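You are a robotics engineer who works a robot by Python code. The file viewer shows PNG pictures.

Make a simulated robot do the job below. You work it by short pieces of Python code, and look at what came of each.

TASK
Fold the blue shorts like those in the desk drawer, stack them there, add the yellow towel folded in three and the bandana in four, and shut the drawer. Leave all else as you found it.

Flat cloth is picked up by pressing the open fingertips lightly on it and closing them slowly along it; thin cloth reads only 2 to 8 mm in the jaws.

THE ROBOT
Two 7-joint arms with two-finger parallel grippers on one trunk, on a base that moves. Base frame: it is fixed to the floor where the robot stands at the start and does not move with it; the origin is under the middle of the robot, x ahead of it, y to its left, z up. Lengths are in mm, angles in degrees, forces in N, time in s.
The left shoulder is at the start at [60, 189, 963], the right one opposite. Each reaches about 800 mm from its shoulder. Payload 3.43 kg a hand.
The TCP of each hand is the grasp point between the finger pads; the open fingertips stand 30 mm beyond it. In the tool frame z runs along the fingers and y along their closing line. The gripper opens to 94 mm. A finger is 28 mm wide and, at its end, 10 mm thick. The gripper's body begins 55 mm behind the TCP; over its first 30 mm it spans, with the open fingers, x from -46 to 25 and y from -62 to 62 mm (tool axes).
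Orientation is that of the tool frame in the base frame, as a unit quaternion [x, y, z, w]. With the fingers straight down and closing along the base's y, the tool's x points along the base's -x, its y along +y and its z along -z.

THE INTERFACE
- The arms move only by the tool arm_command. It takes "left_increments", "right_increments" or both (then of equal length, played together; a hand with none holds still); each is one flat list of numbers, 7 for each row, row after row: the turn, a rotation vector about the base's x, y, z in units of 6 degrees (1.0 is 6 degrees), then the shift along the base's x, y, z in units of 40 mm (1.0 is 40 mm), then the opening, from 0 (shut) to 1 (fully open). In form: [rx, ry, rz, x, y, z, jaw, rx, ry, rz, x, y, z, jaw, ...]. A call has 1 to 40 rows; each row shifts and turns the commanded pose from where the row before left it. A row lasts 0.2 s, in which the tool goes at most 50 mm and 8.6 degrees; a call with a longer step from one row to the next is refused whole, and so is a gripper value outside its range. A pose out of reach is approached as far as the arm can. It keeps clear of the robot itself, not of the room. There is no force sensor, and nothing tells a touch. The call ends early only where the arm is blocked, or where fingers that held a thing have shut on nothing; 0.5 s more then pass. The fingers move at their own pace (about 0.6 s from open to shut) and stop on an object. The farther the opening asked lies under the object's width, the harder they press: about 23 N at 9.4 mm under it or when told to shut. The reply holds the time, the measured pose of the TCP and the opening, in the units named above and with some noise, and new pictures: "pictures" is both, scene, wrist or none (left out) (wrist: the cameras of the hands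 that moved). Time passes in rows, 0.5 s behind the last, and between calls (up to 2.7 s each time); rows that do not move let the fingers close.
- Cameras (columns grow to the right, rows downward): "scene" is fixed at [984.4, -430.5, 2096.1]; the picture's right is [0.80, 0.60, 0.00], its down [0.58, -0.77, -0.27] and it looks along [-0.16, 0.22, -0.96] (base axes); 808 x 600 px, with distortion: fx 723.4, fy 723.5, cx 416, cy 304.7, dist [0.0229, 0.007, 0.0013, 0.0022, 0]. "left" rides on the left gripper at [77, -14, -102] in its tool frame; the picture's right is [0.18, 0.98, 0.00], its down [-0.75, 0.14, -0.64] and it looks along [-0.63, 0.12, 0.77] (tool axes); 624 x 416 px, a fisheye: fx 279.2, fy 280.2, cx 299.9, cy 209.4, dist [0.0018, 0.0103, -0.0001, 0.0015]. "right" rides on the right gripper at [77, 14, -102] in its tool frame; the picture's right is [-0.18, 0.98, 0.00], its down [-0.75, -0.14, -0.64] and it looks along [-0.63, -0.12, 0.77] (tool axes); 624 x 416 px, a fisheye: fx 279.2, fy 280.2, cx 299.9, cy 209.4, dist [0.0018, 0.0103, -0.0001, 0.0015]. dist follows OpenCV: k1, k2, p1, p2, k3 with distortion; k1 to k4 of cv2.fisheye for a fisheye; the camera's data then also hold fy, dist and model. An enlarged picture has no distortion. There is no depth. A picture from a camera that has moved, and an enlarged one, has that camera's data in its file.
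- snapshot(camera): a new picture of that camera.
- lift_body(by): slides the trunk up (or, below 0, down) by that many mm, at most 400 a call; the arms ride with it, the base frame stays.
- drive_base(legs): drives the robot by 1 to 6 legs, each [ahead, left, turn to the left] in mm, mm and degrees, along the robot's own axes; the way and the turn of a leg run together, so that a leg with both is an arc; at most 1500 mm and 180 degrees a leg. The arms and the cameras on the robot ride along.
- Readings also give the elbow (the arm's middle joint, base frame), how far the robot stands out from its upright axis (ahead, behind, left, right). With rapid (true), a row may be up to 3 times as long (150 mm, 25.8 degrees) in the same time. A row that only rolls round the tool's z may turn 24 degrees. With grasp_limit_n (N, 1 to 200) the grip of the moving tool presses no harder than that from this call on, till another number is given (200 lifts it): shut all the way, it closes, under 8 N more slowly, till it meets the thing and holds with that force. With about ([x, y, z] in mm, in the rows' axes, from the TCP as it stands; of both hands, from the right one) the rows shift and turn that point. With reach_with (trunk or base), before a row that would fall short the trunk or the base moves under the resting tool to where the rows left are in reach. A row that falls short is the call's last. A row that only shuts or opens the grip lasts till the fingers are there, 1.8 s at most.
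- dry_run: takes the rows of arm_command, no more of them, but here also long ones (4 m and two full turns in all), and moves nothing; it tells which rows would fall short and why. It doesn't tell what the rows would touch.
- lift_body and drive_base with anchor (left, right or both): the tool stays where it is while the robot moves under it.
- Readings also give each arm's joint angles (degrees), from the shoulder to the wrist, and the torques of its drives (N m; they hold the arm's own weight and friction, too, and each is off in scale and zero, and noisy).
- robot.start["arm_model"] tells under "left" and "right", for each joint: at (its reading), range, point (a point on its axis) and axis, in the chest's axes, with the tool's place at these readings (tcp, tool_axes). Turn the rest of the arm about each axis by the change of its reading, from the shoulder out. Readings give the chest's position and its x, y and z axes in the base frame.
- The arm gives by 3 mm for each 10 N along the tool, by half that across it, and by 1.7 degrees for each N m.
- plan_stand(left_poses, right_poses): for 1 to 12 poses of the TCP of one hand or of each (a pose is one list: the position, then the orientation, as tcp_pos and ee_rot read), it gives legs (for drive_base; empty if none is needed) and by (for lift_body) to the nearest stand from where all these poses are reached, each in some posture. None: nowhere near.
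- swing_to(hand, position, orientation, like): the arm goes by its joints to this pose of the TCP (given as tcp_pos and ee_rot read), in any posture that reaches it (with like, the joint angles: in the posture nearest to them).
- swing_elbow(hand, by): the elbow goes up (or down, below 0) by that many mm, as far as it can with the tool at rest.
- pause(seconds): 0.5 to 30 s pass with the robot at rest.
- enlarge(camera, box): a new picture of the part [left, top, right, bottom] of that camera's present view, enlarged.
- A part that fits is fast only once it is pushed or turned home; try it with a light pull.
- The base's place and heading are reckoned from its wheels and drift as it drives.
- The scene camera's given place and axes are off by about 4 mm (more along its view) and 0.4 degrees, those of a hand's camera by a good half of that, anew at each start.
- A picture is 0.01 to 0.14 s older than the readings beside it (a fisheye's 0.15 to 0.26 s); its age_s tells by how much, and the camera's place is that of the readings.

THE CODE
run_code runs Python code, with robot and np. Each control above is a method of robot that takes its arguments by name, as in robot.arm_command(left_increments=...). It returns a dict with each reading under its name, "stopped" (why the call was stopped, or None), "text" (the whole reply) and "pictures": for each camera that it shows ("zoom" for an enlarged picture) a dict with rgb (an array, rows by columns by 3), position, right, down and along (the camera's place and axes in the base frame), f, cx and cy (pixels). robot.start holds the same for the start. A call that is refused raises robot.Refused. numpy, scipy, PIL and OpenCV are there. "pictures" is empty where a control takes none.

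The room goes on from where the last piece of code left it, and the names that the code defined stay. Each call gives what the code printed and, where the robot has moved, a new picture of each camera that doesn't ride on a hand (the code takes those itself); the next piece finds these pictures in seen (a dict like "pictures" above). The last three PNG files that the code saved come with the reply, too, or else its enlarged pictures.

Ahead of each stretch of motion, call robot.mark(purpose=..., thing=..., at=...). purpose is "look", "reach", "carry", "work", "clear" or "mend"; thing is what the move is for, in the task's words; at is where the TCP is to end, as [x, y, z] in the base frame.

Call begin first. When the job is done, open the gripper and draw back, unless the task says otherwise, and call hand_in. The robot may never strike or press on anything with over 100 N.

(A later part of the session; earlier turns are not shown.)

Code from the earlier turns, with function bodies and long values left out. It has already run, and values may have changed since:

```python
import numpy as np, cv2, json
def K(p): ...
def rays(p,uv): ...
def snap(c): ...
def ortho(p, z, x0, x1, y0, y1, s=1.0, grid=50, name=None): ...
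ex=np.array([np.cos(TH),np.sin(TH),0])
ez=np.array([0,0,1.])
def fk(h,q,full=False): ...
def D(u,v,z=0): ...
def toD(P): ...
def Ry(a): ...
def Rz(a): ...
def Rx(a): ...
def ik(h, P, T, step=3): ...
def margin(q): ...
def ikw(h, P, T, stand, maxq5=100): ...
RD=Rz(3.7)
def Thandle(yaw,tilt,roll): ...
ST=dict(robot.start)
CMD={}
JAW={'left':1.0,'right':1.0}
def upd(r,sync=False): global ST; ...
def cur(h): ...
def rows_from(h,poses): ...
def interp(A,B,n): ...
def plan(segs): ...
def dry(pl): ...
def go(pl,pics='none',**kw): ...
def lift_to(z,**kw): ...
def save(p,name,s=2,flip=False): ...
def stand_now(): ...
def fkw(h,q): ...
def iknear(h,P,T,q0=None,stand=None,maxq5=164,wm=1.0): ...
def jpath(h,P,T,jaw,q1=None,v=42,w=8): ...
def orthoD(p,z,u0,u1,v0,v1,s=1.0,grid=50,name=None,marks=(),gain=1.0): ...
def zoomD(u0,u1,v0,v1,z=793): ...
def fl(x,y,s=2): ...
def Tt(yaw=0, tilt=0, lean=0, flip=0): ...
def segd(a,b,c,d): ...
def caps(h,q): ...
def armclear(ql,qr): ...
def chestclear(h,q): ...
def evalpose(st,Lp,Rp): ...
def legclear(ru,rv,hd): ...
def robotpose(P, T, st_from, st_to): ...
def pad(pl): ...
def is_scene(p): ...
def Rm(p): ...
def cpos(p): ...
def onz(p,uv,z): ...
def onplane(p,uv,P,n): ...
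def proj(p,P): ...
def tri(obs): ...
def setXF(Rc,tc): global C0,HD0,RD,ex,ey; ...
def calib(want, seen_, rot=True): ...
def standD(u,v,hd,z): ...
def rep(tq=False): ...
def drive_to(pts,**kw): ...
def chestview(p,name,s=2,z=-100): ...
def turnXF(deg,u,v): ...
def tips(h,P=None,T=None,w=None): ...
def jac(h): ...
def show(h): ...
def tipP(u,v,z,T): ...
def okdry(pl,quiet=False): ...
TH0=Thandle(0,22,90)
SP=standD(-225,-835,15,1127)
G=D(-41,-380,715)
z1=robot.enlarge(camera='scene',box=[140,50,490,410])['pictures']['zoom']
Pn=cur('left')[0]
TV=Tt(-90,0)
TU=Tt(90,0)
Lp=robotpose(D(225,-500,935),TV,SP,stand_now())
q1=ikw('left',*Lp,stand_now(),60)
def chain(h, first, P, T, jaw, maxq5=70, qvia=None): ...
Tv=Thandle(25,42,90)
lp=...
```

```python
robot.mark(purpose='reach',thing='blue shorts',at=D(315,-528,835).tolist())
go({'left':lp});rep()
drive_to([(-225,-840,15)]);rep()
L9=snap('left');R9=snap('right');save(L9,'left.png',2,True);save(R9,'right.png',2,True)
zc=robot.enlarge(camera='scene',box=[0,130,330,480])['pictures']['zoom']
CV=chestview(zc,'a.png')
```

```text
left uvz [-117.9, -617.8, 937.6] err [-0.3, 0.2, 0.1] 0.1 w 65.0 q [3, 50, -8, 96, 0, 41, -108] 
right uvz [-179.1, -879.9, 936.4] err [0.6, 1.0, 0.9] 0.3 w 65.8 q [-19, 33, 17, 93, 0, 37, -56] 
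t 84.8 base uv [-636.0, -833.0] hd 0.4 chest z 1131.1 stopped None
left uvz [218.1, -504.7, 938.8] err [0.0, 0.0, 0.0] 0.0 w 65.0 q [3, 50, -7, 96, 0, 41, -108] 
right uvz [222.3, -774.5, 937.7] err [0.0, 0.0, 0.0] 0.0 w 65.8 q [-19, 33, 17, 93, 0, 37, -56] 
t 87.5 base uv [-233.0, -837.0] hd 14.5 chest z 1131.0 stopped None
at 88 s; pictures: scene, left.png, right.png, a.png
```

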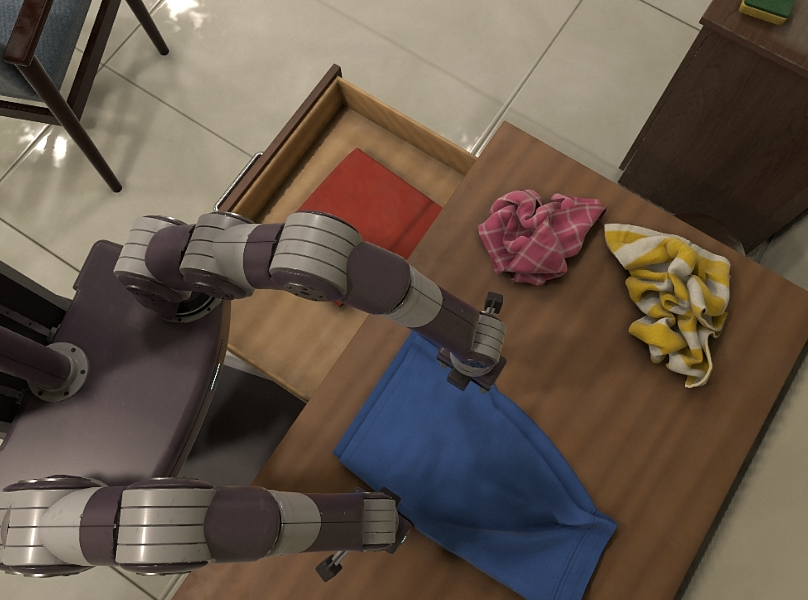

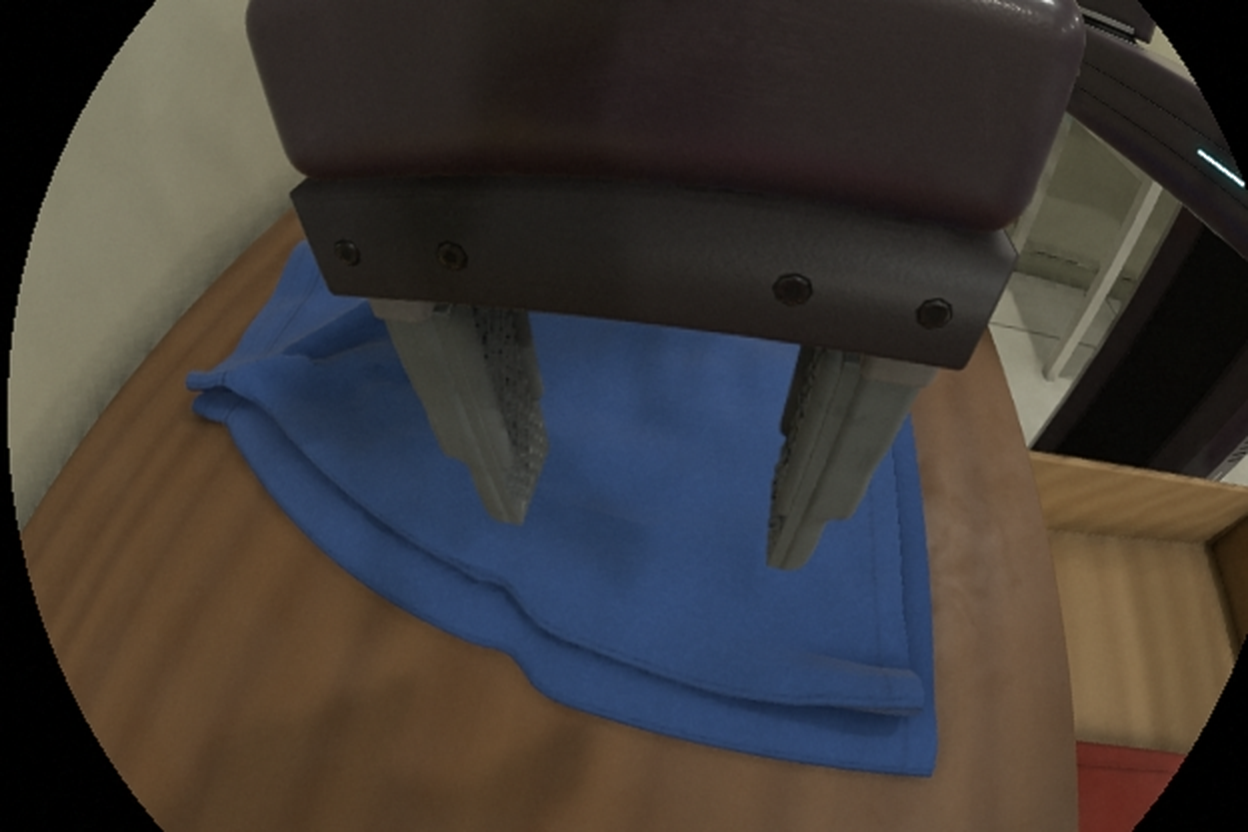

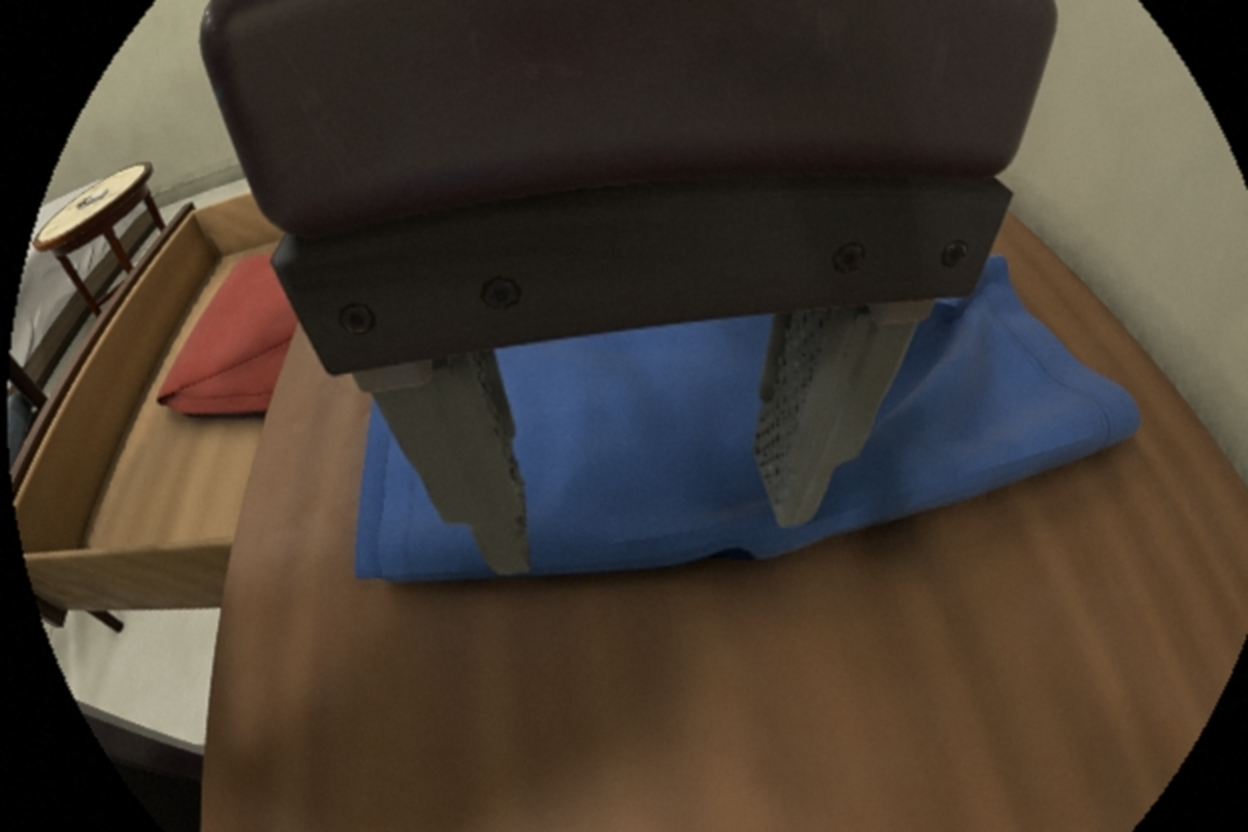

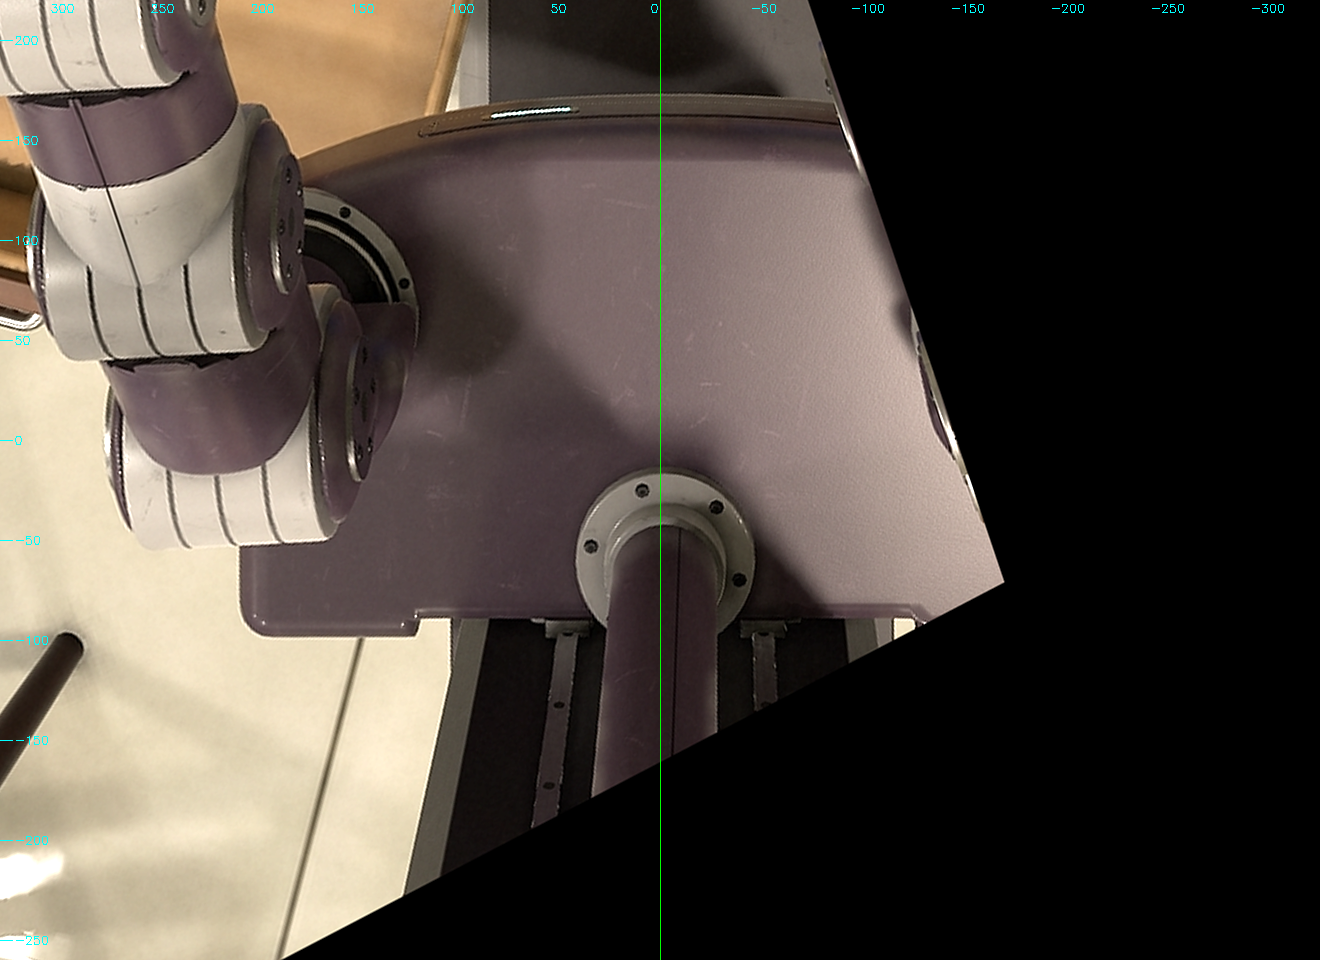

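```python
print('L',toD(onz(L9,[fl(*p) for p in [(933,776),(508,651),(500,586),(222,424)]],801)).round()[:,:2].tolist())
print('R',toD(onz(R9,[fl(*p) for p in [(357,577),(755,557),(1138,428),(900,517)]],803)).round()[:,:2].tolist())
sg=[dict(left=(D(305,-530,885),TV,0.72),right=(D(305,-738,885),TU,0.72),v=36),
    dict(left=(D(316,-535,848),TV,0.72),right=(D(316,-732,848),TU,0.72),v=20),
    dict(left=(D(316,-535,833),TV,0.72),right=(D(316,-732,833),TU,0.72),v=8)]
if okdry(sg):
    go(sg);rep();show('left');show('right')
    L9=snap('left');R9=snap('right');save(L9,'left.png',2,True);save(R9,'right.png',2,True)
```

```text
L [[83.0, -449.0], [275.0, -481.0], [288.0, -511.0], [523.0, -565.0]]
R [[83.0, -731.0], [276.0, -752.0], [589.0, -740.0], [358.0, -750.0]]
left uvz [318.0, -534.8, 833.2] err [2.0, 0.2, 0.2] 0.3 w 67.9 q [-4, 80, -10, 60, 0, 51, -101] 
right uvz [318.0, -731.8, 835.3] err [2.0, 0.2, 2.3] 0.3 w 66.0 q [-17, 65, 10, 60, 0, 45, -58] 
t 89.5 base uv [-233.0, -837.0] hd 14.5 chest z 1131.3 stopped None
   left z 833.2 cmd 833.0 tq [-15.5, -8.67, -3.22, 0.09, 0.12]
   right z 835.3 cmd 833.0 tq [-20.54, -10.78, -2.64, -0.07, -0.42]
at 90 s; pictures: scene, left.png, right.png
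```

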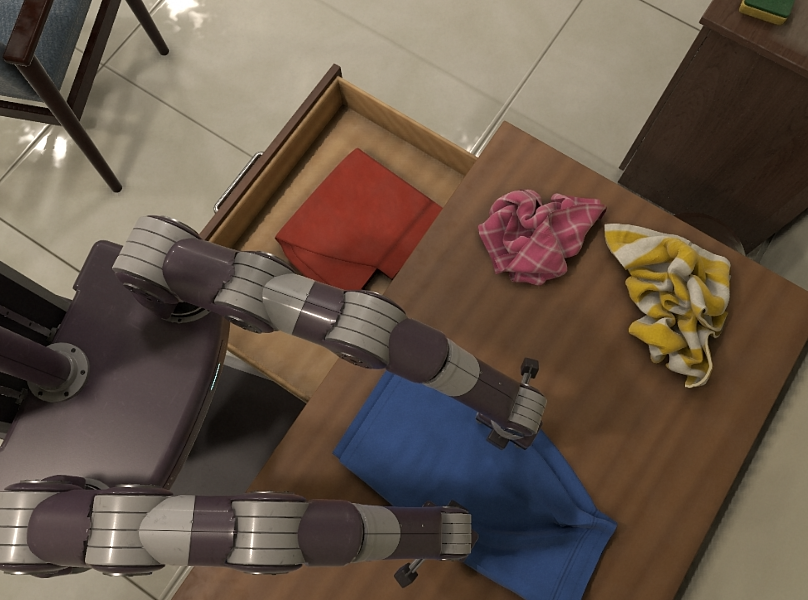

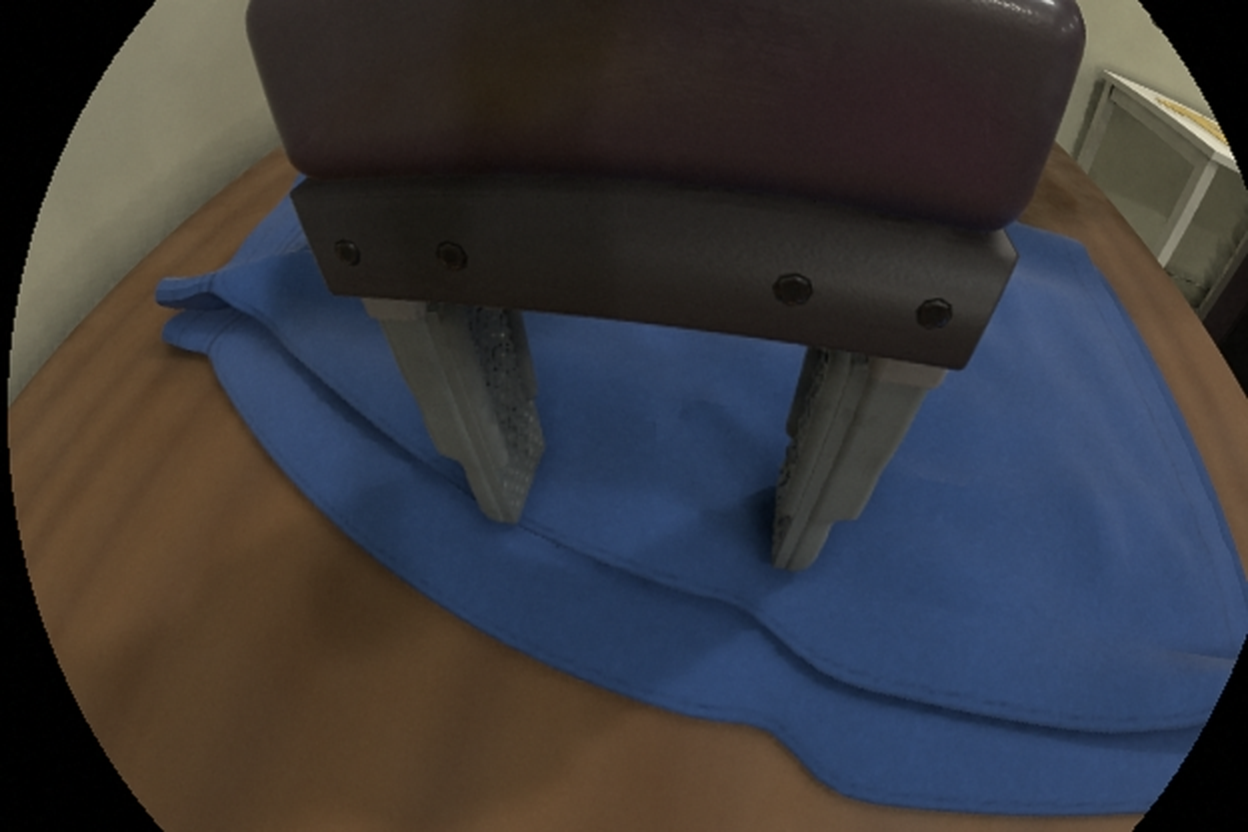

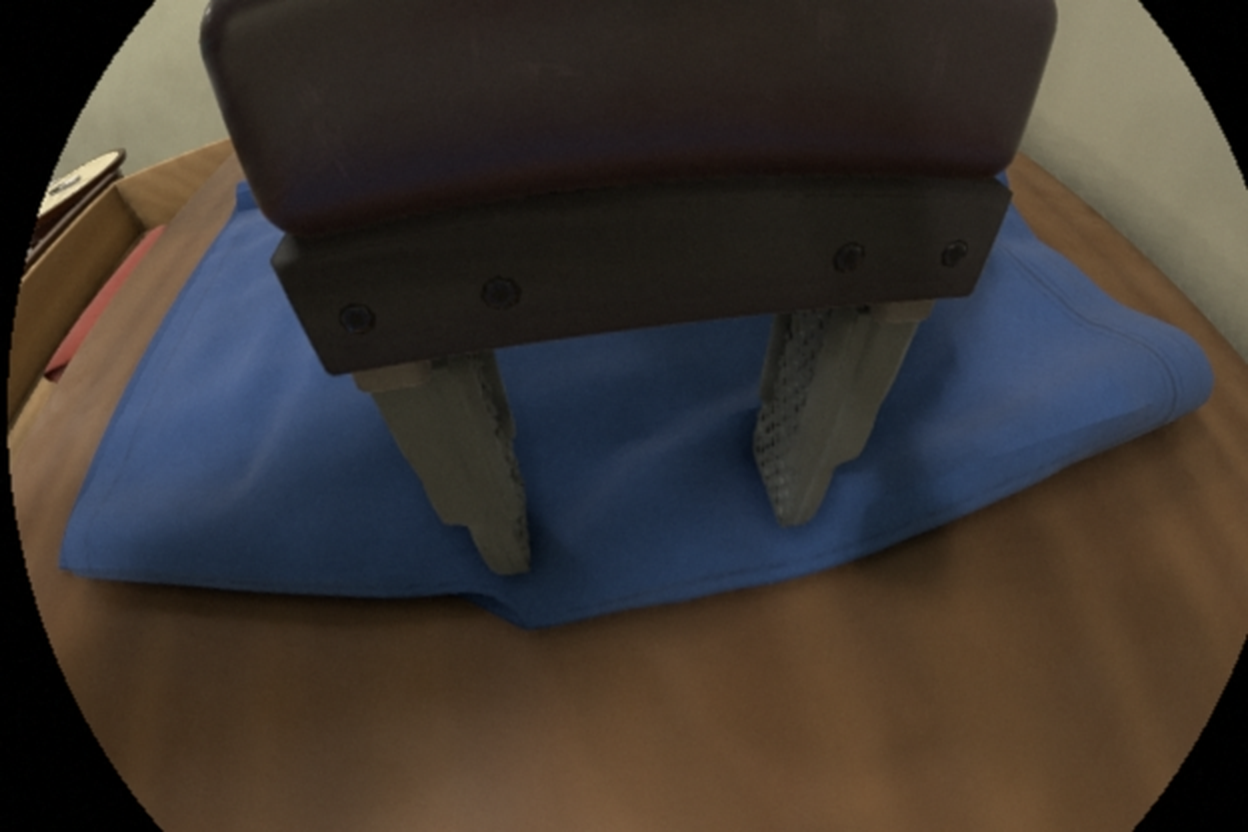

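```python
go([dict(left=(D(316,-535,830.8),TV,0.72),right=(D(316,-732,832.5),TU,0.72),n=1),dict(left=(None,None,0),right=(None,None,0),n=11),dict(left=(None,None,0),right=(None,None,0),n=1)]);rep();show('left');show('right')
L9=snap('left');R9=snap('right');save(L9,'left.png',2,True);save(R9,'right.png',2,True)
```

```text
left uvz [318.7, -535.1, 834.0] err [2.7, -0.1, 3.2] 0.5 w 9.9 q [-4, 79, -10, 60, 0, 50, -101] 
right uvz [318.3, -730.9, 835.1] err [2.3, 1.1, 2.6] 0.2 w 8.8 q [-17, 65, 10, 60, 0, 45, -58] 
t 93.3 base uv [-233.0, -837.0] hd 14.5 chest z 1131.2 stopped None
   left z 834.0 cmd 830.8 tq [-12.99, -6.26, -2.32, -0.13, 0.22]
   right z 835.1 cmd 832.5 tq [-19.45, -9.11, -1.87, -0.26, -0.1]
at 93 s; pictures: scene, left.png, right.png
```

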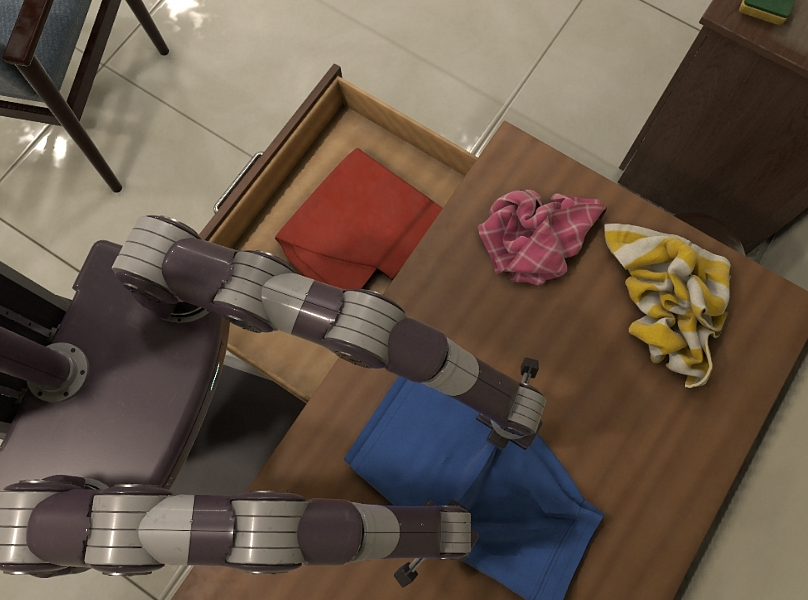

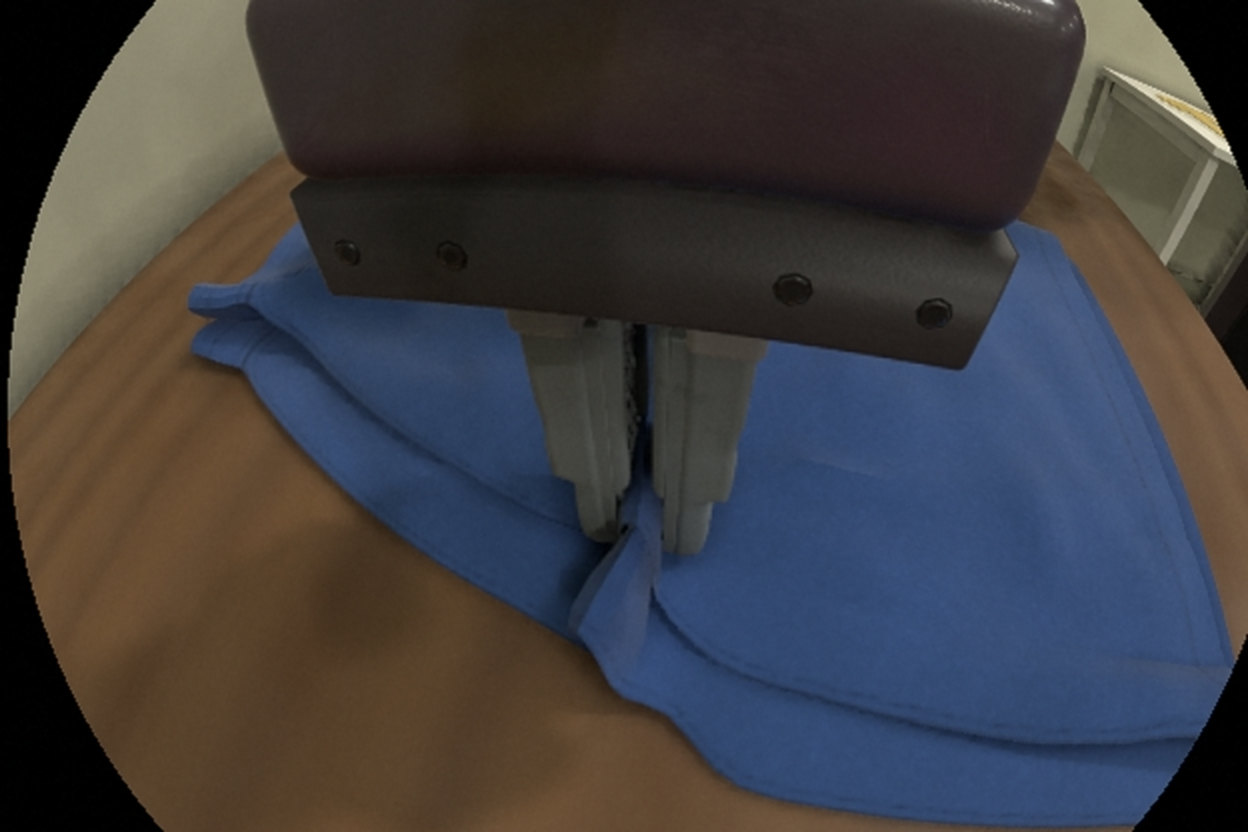

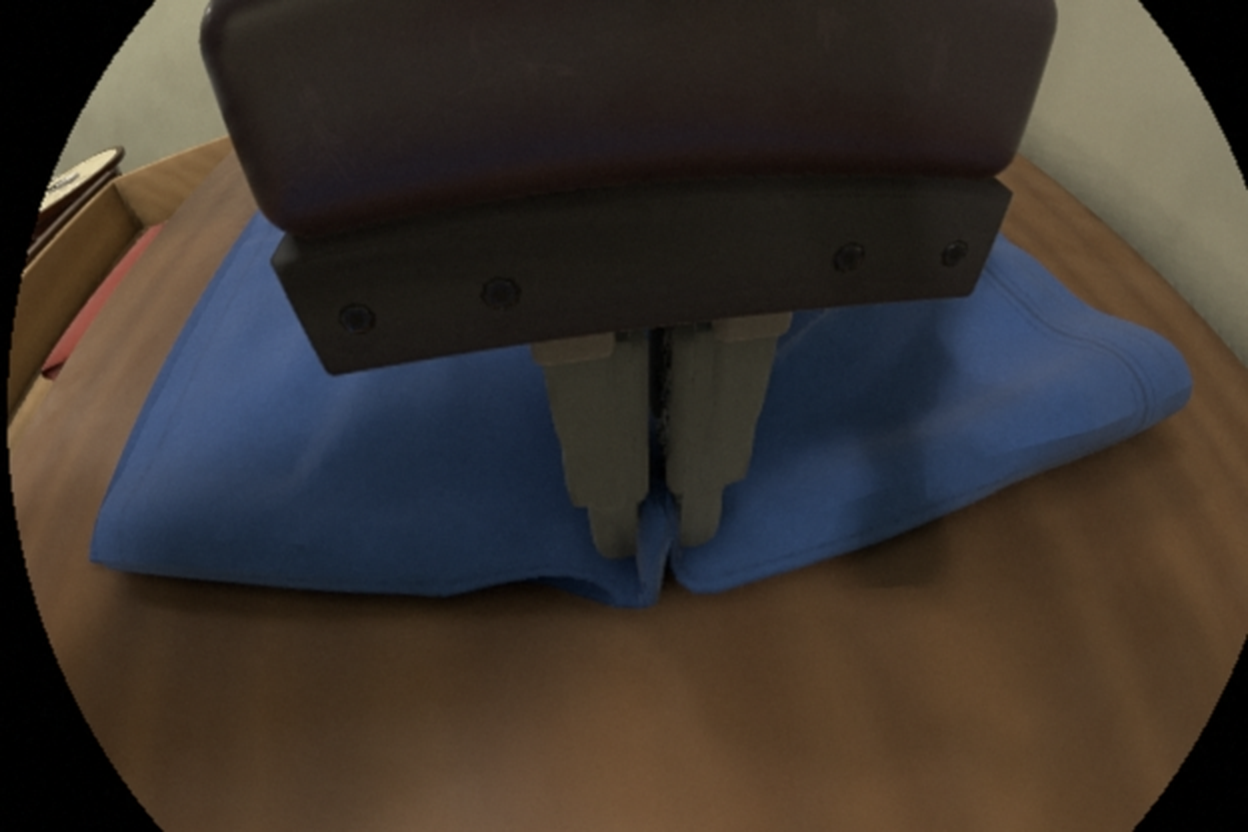

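```python
robot.mark(purpose='work',thing='blue shorts',at=D(280,-535,1100).tolist())
sg=[dict(left=(D(315,-535,850),TV,0),right=(D(315,-732,851),TU,0),v=9),dict(left=(D(305,-535,930),TV,0),right=(D(305,-732,931),TU,0),v=22)]
if okdry(sg):
    go(sg);rep()
    L9=snap('left');R9=snap('right');save(L9,'left.png',2,True);save(R9,'right.png',2,True)
```

```text
left uvz [305.8, -535.6, 928.0] err [0.8, -0.6, -2.0] 0.5 w 8.8 q [-3, 64, -10, 71, 0, 54, -101] 
right uvz [306.4, -731.3, 930.3] err [1.4, 0.7, -0.7] 0.2 w 8.3 q [-18, 51, 9, 69, 0, 51, -57] 
t 96.1 base uv [-233.0, -837.0] hd 14.5 chest z 1131.0 stopped None
at 96 s; pictures: scene, left.png, right.png
```

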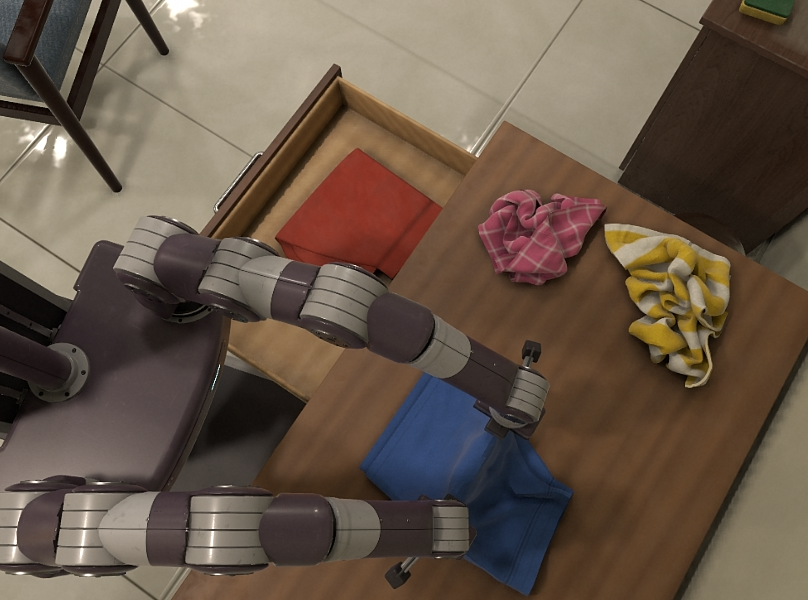

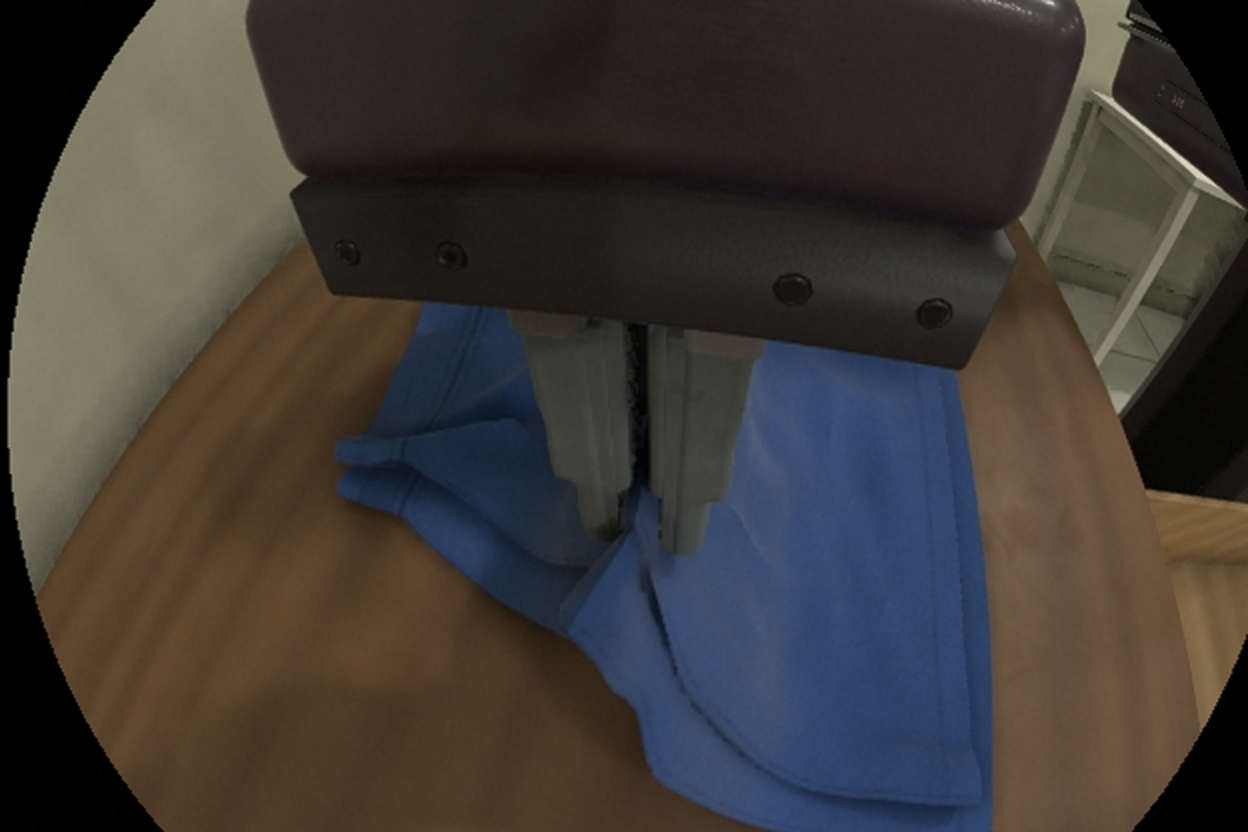

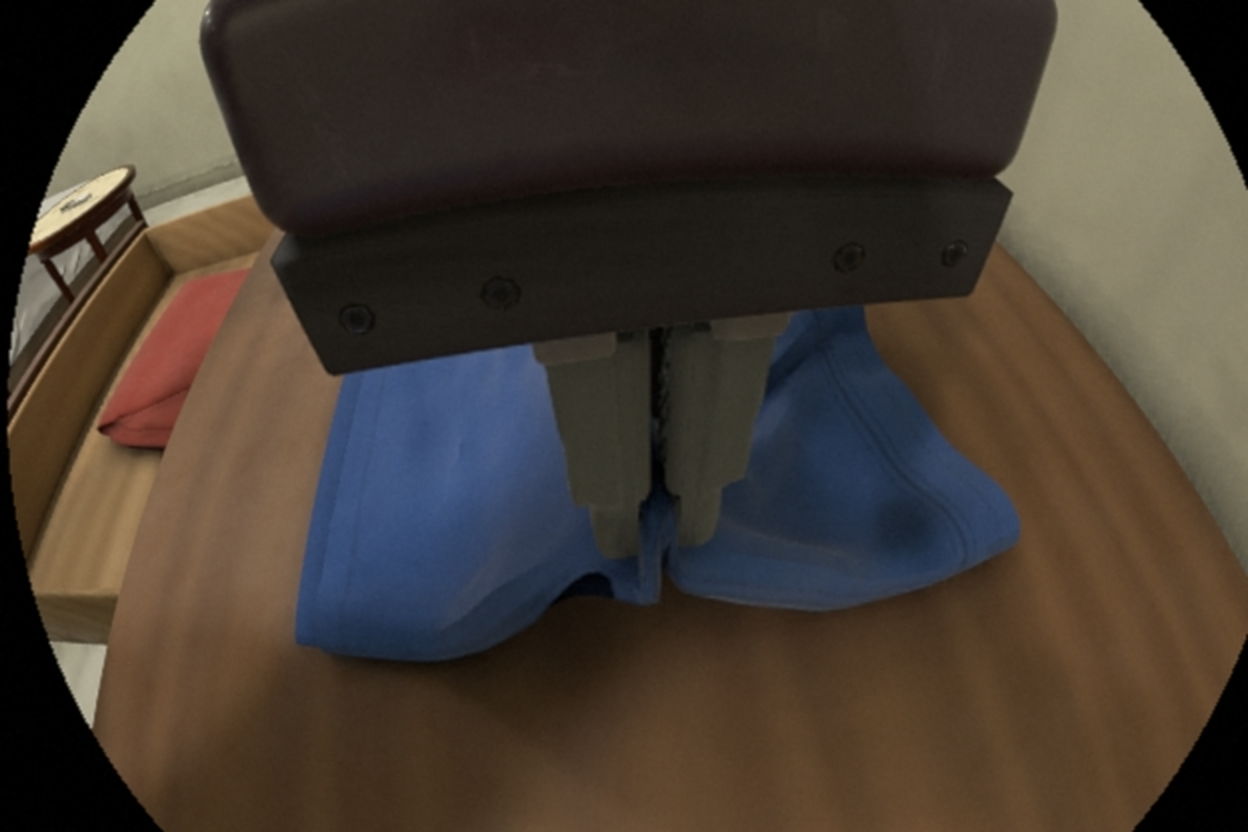

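```python
def Tc(h,tilt,yaw=0): return RD@Rz(yaw)@Ry(-tilt)@RD.T@(Tt(-90,0) if h=='left' else Tt(90,0))
lift_to(1200)
sg=[dict(left=(D(270,-535,1070),Tc('left',6),0),right=(D(270,-732,1072),Tc('right',6),0),v=28),
    dict(left=(D(235,-535,1100),Tc('left',10),0),right=(D(235,-732,1101),Tc('right',10),0),v=20)]
if okdry(sg):
    go(sg);rep()
    L9=snap('left');R9=snap('right');save(L9,'left.png',2,True);save(R9,'right.png',2,True)
for ru,rv in [(-590,-340),(-620,-340),(-560,-340)]:
    s=standD(ru,rv,0,1200);print(ru,rv)
    for u,z,tl in [(-40,1000,10),(-160,850,15),(-275,730,25)]:
        print('   ',ikw('left',D(u,-243,z),Tc('left',tl),s,170),ikw('right',D(u,-440,z),Tc('right',tl),s,170))
```

```text
left uvz [232.7, -535.8, 1102.2] err [-2.3, -0.8, 2.2] 0.4 w 8.6 q [0, 36, -7, 101, 4, 40, -107] 
right uvz [234.4, -731.9, 1100.9] err [-0.6, 0.1, -0.1] 0.1 w 8.3 q [-26, 25, 14, 91, -9, 43, -44] 
t 99.9 base uv [-233.0, -837.0] hd 14.5 chest z 1200.5 stopped None
-590 -340
    [-11.  43.  13.  83.  -4.  32. -76.] [-11.  42.  13.  82.  -4.  32. -76.]
    [ -16.   42.   38.   94.   26.   -9. -100.] [ -16.   41.   39.   94.   25.   -9. -100.]
    [-29.  68.  42.  97.  15. -50. -74.] [-28.  67.  43.  96.  15. -50. -74.]
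-620 -340
    [-11.  46.  16.  71.  -3.  38. -77.] [-10.  45.  16.  70.  -3.  38. -77.]
    [ -15.   49.   26.   95.   35.   -7. -110.] [ -14.   49.   27.   95.   34.   -7. -110.]
    [-25.  66.  43.  92.  15. -45. -78.] [-24.  65.  44.  91.  14. -45. -78.]
-560 -340
    [-12.  43.   3.  97.  -5.  26. -74.] [-12.  43.   4.  97.  -5.  26. -74.]
    [-18.  35.  48.  94.  22. -12. -94.] [-17.  35.  48.  94.  21. -12. -94.]
    [-33.  71.  41. 101.  16. -55. -69.] [-33.  70.  42. 101.  16. -56. -69.]
at 100 s; pictures: scene, left.png, right.png
```

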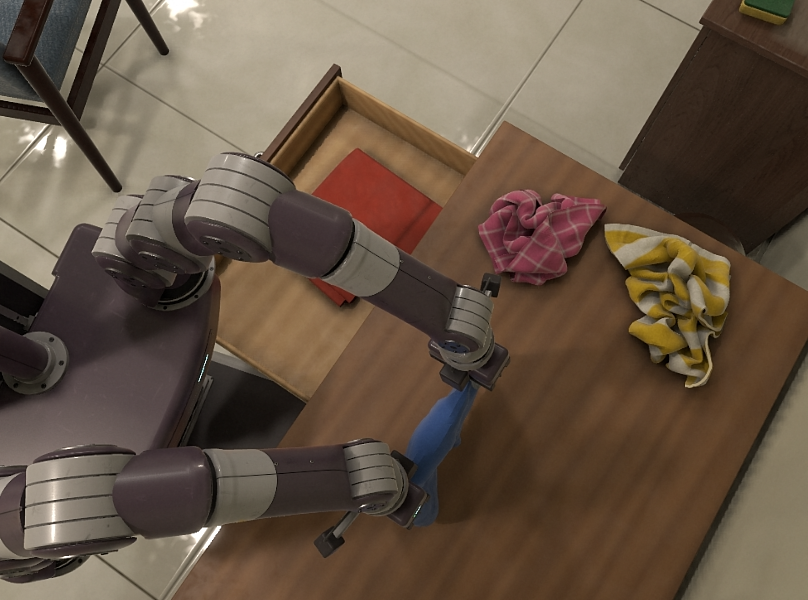

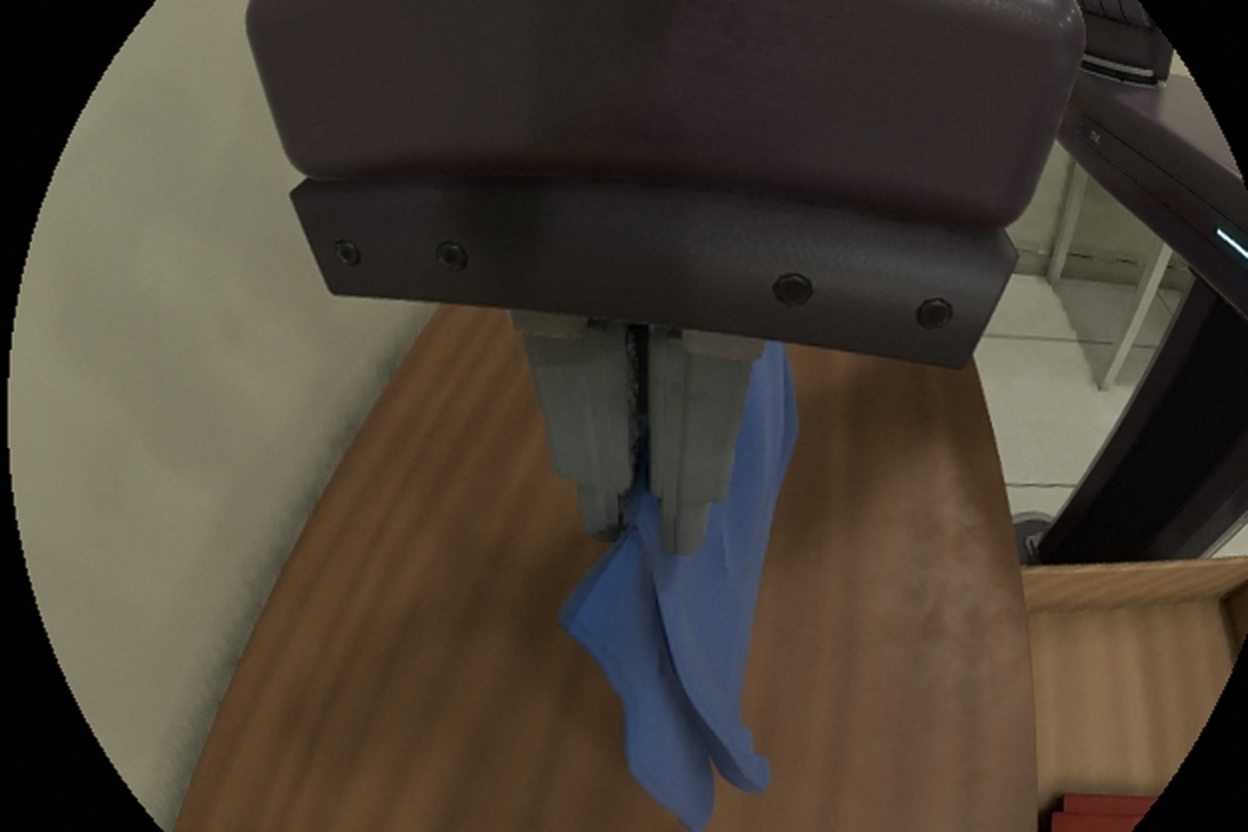

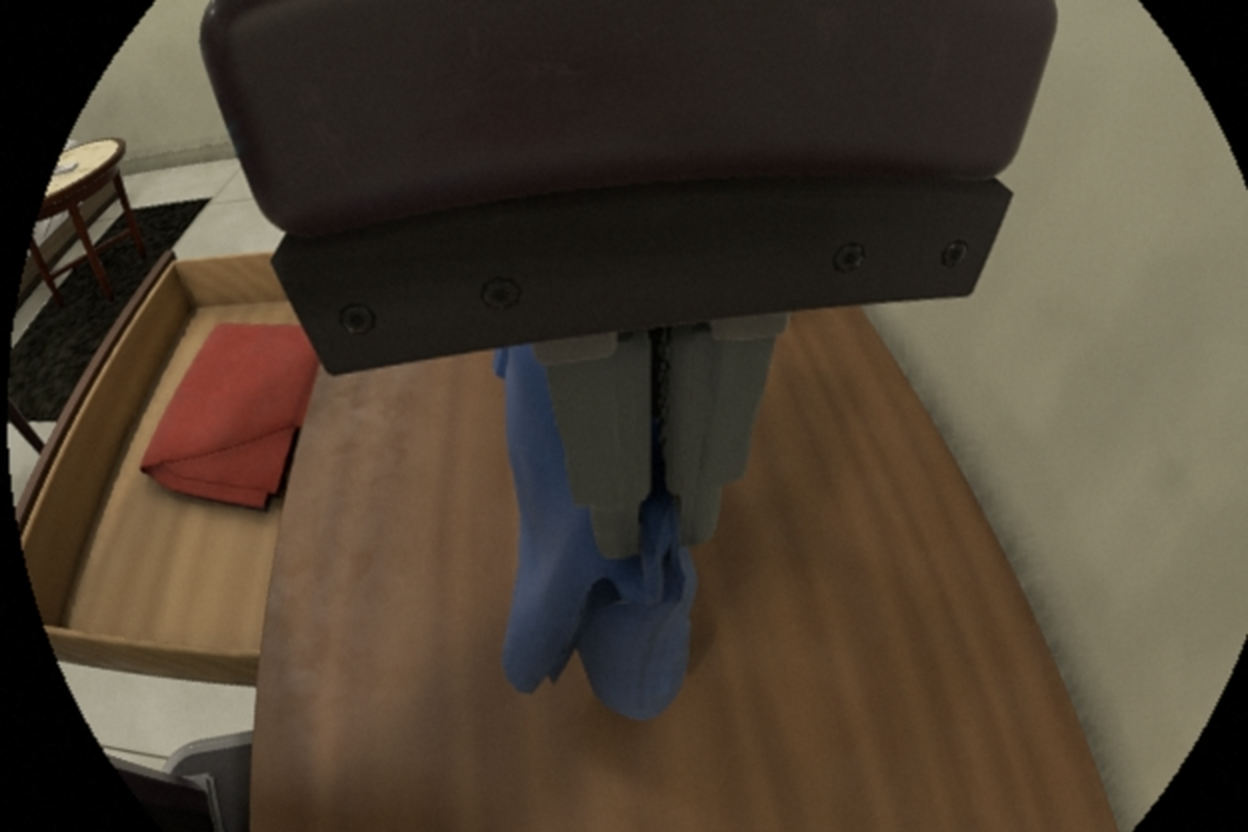

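```python
robot.mark(purpose='carry',thing='blue shorts',at=D(-275,-340,730).tolist())
drive_to([(-410,-830,12),(-605,-420,5)]);rep()
L9=snap('left');R9=snap('right');save(L9,'left.png',2,True);save(R9,'right.png',2,True)
zc=robot.enlarge(camera='scene',box=[0,0,330,300])['pictures']['zoom']
CV=chestview(zc,'a.png')
```

```text
left uvz [-86.8, -209.1, 1101.8] err [0.0, 0.0, 0.0] 0.0 w 8.6 q [0, 35, -6, 101, 4, 40, -107] 
right uvz [-120.2, -402.4, 1101.3] err [0.0, 0.0, 0.0] 0.0 w 8.1 q [-26, 24, 14, 91, -9, 43, -44] 
t 104.4 base uv [-597.0, -424.0] hd 4.3 chest z 1200.2 stopped None
at 105 s; pictures: scene, left.png, right.png, a.png
```

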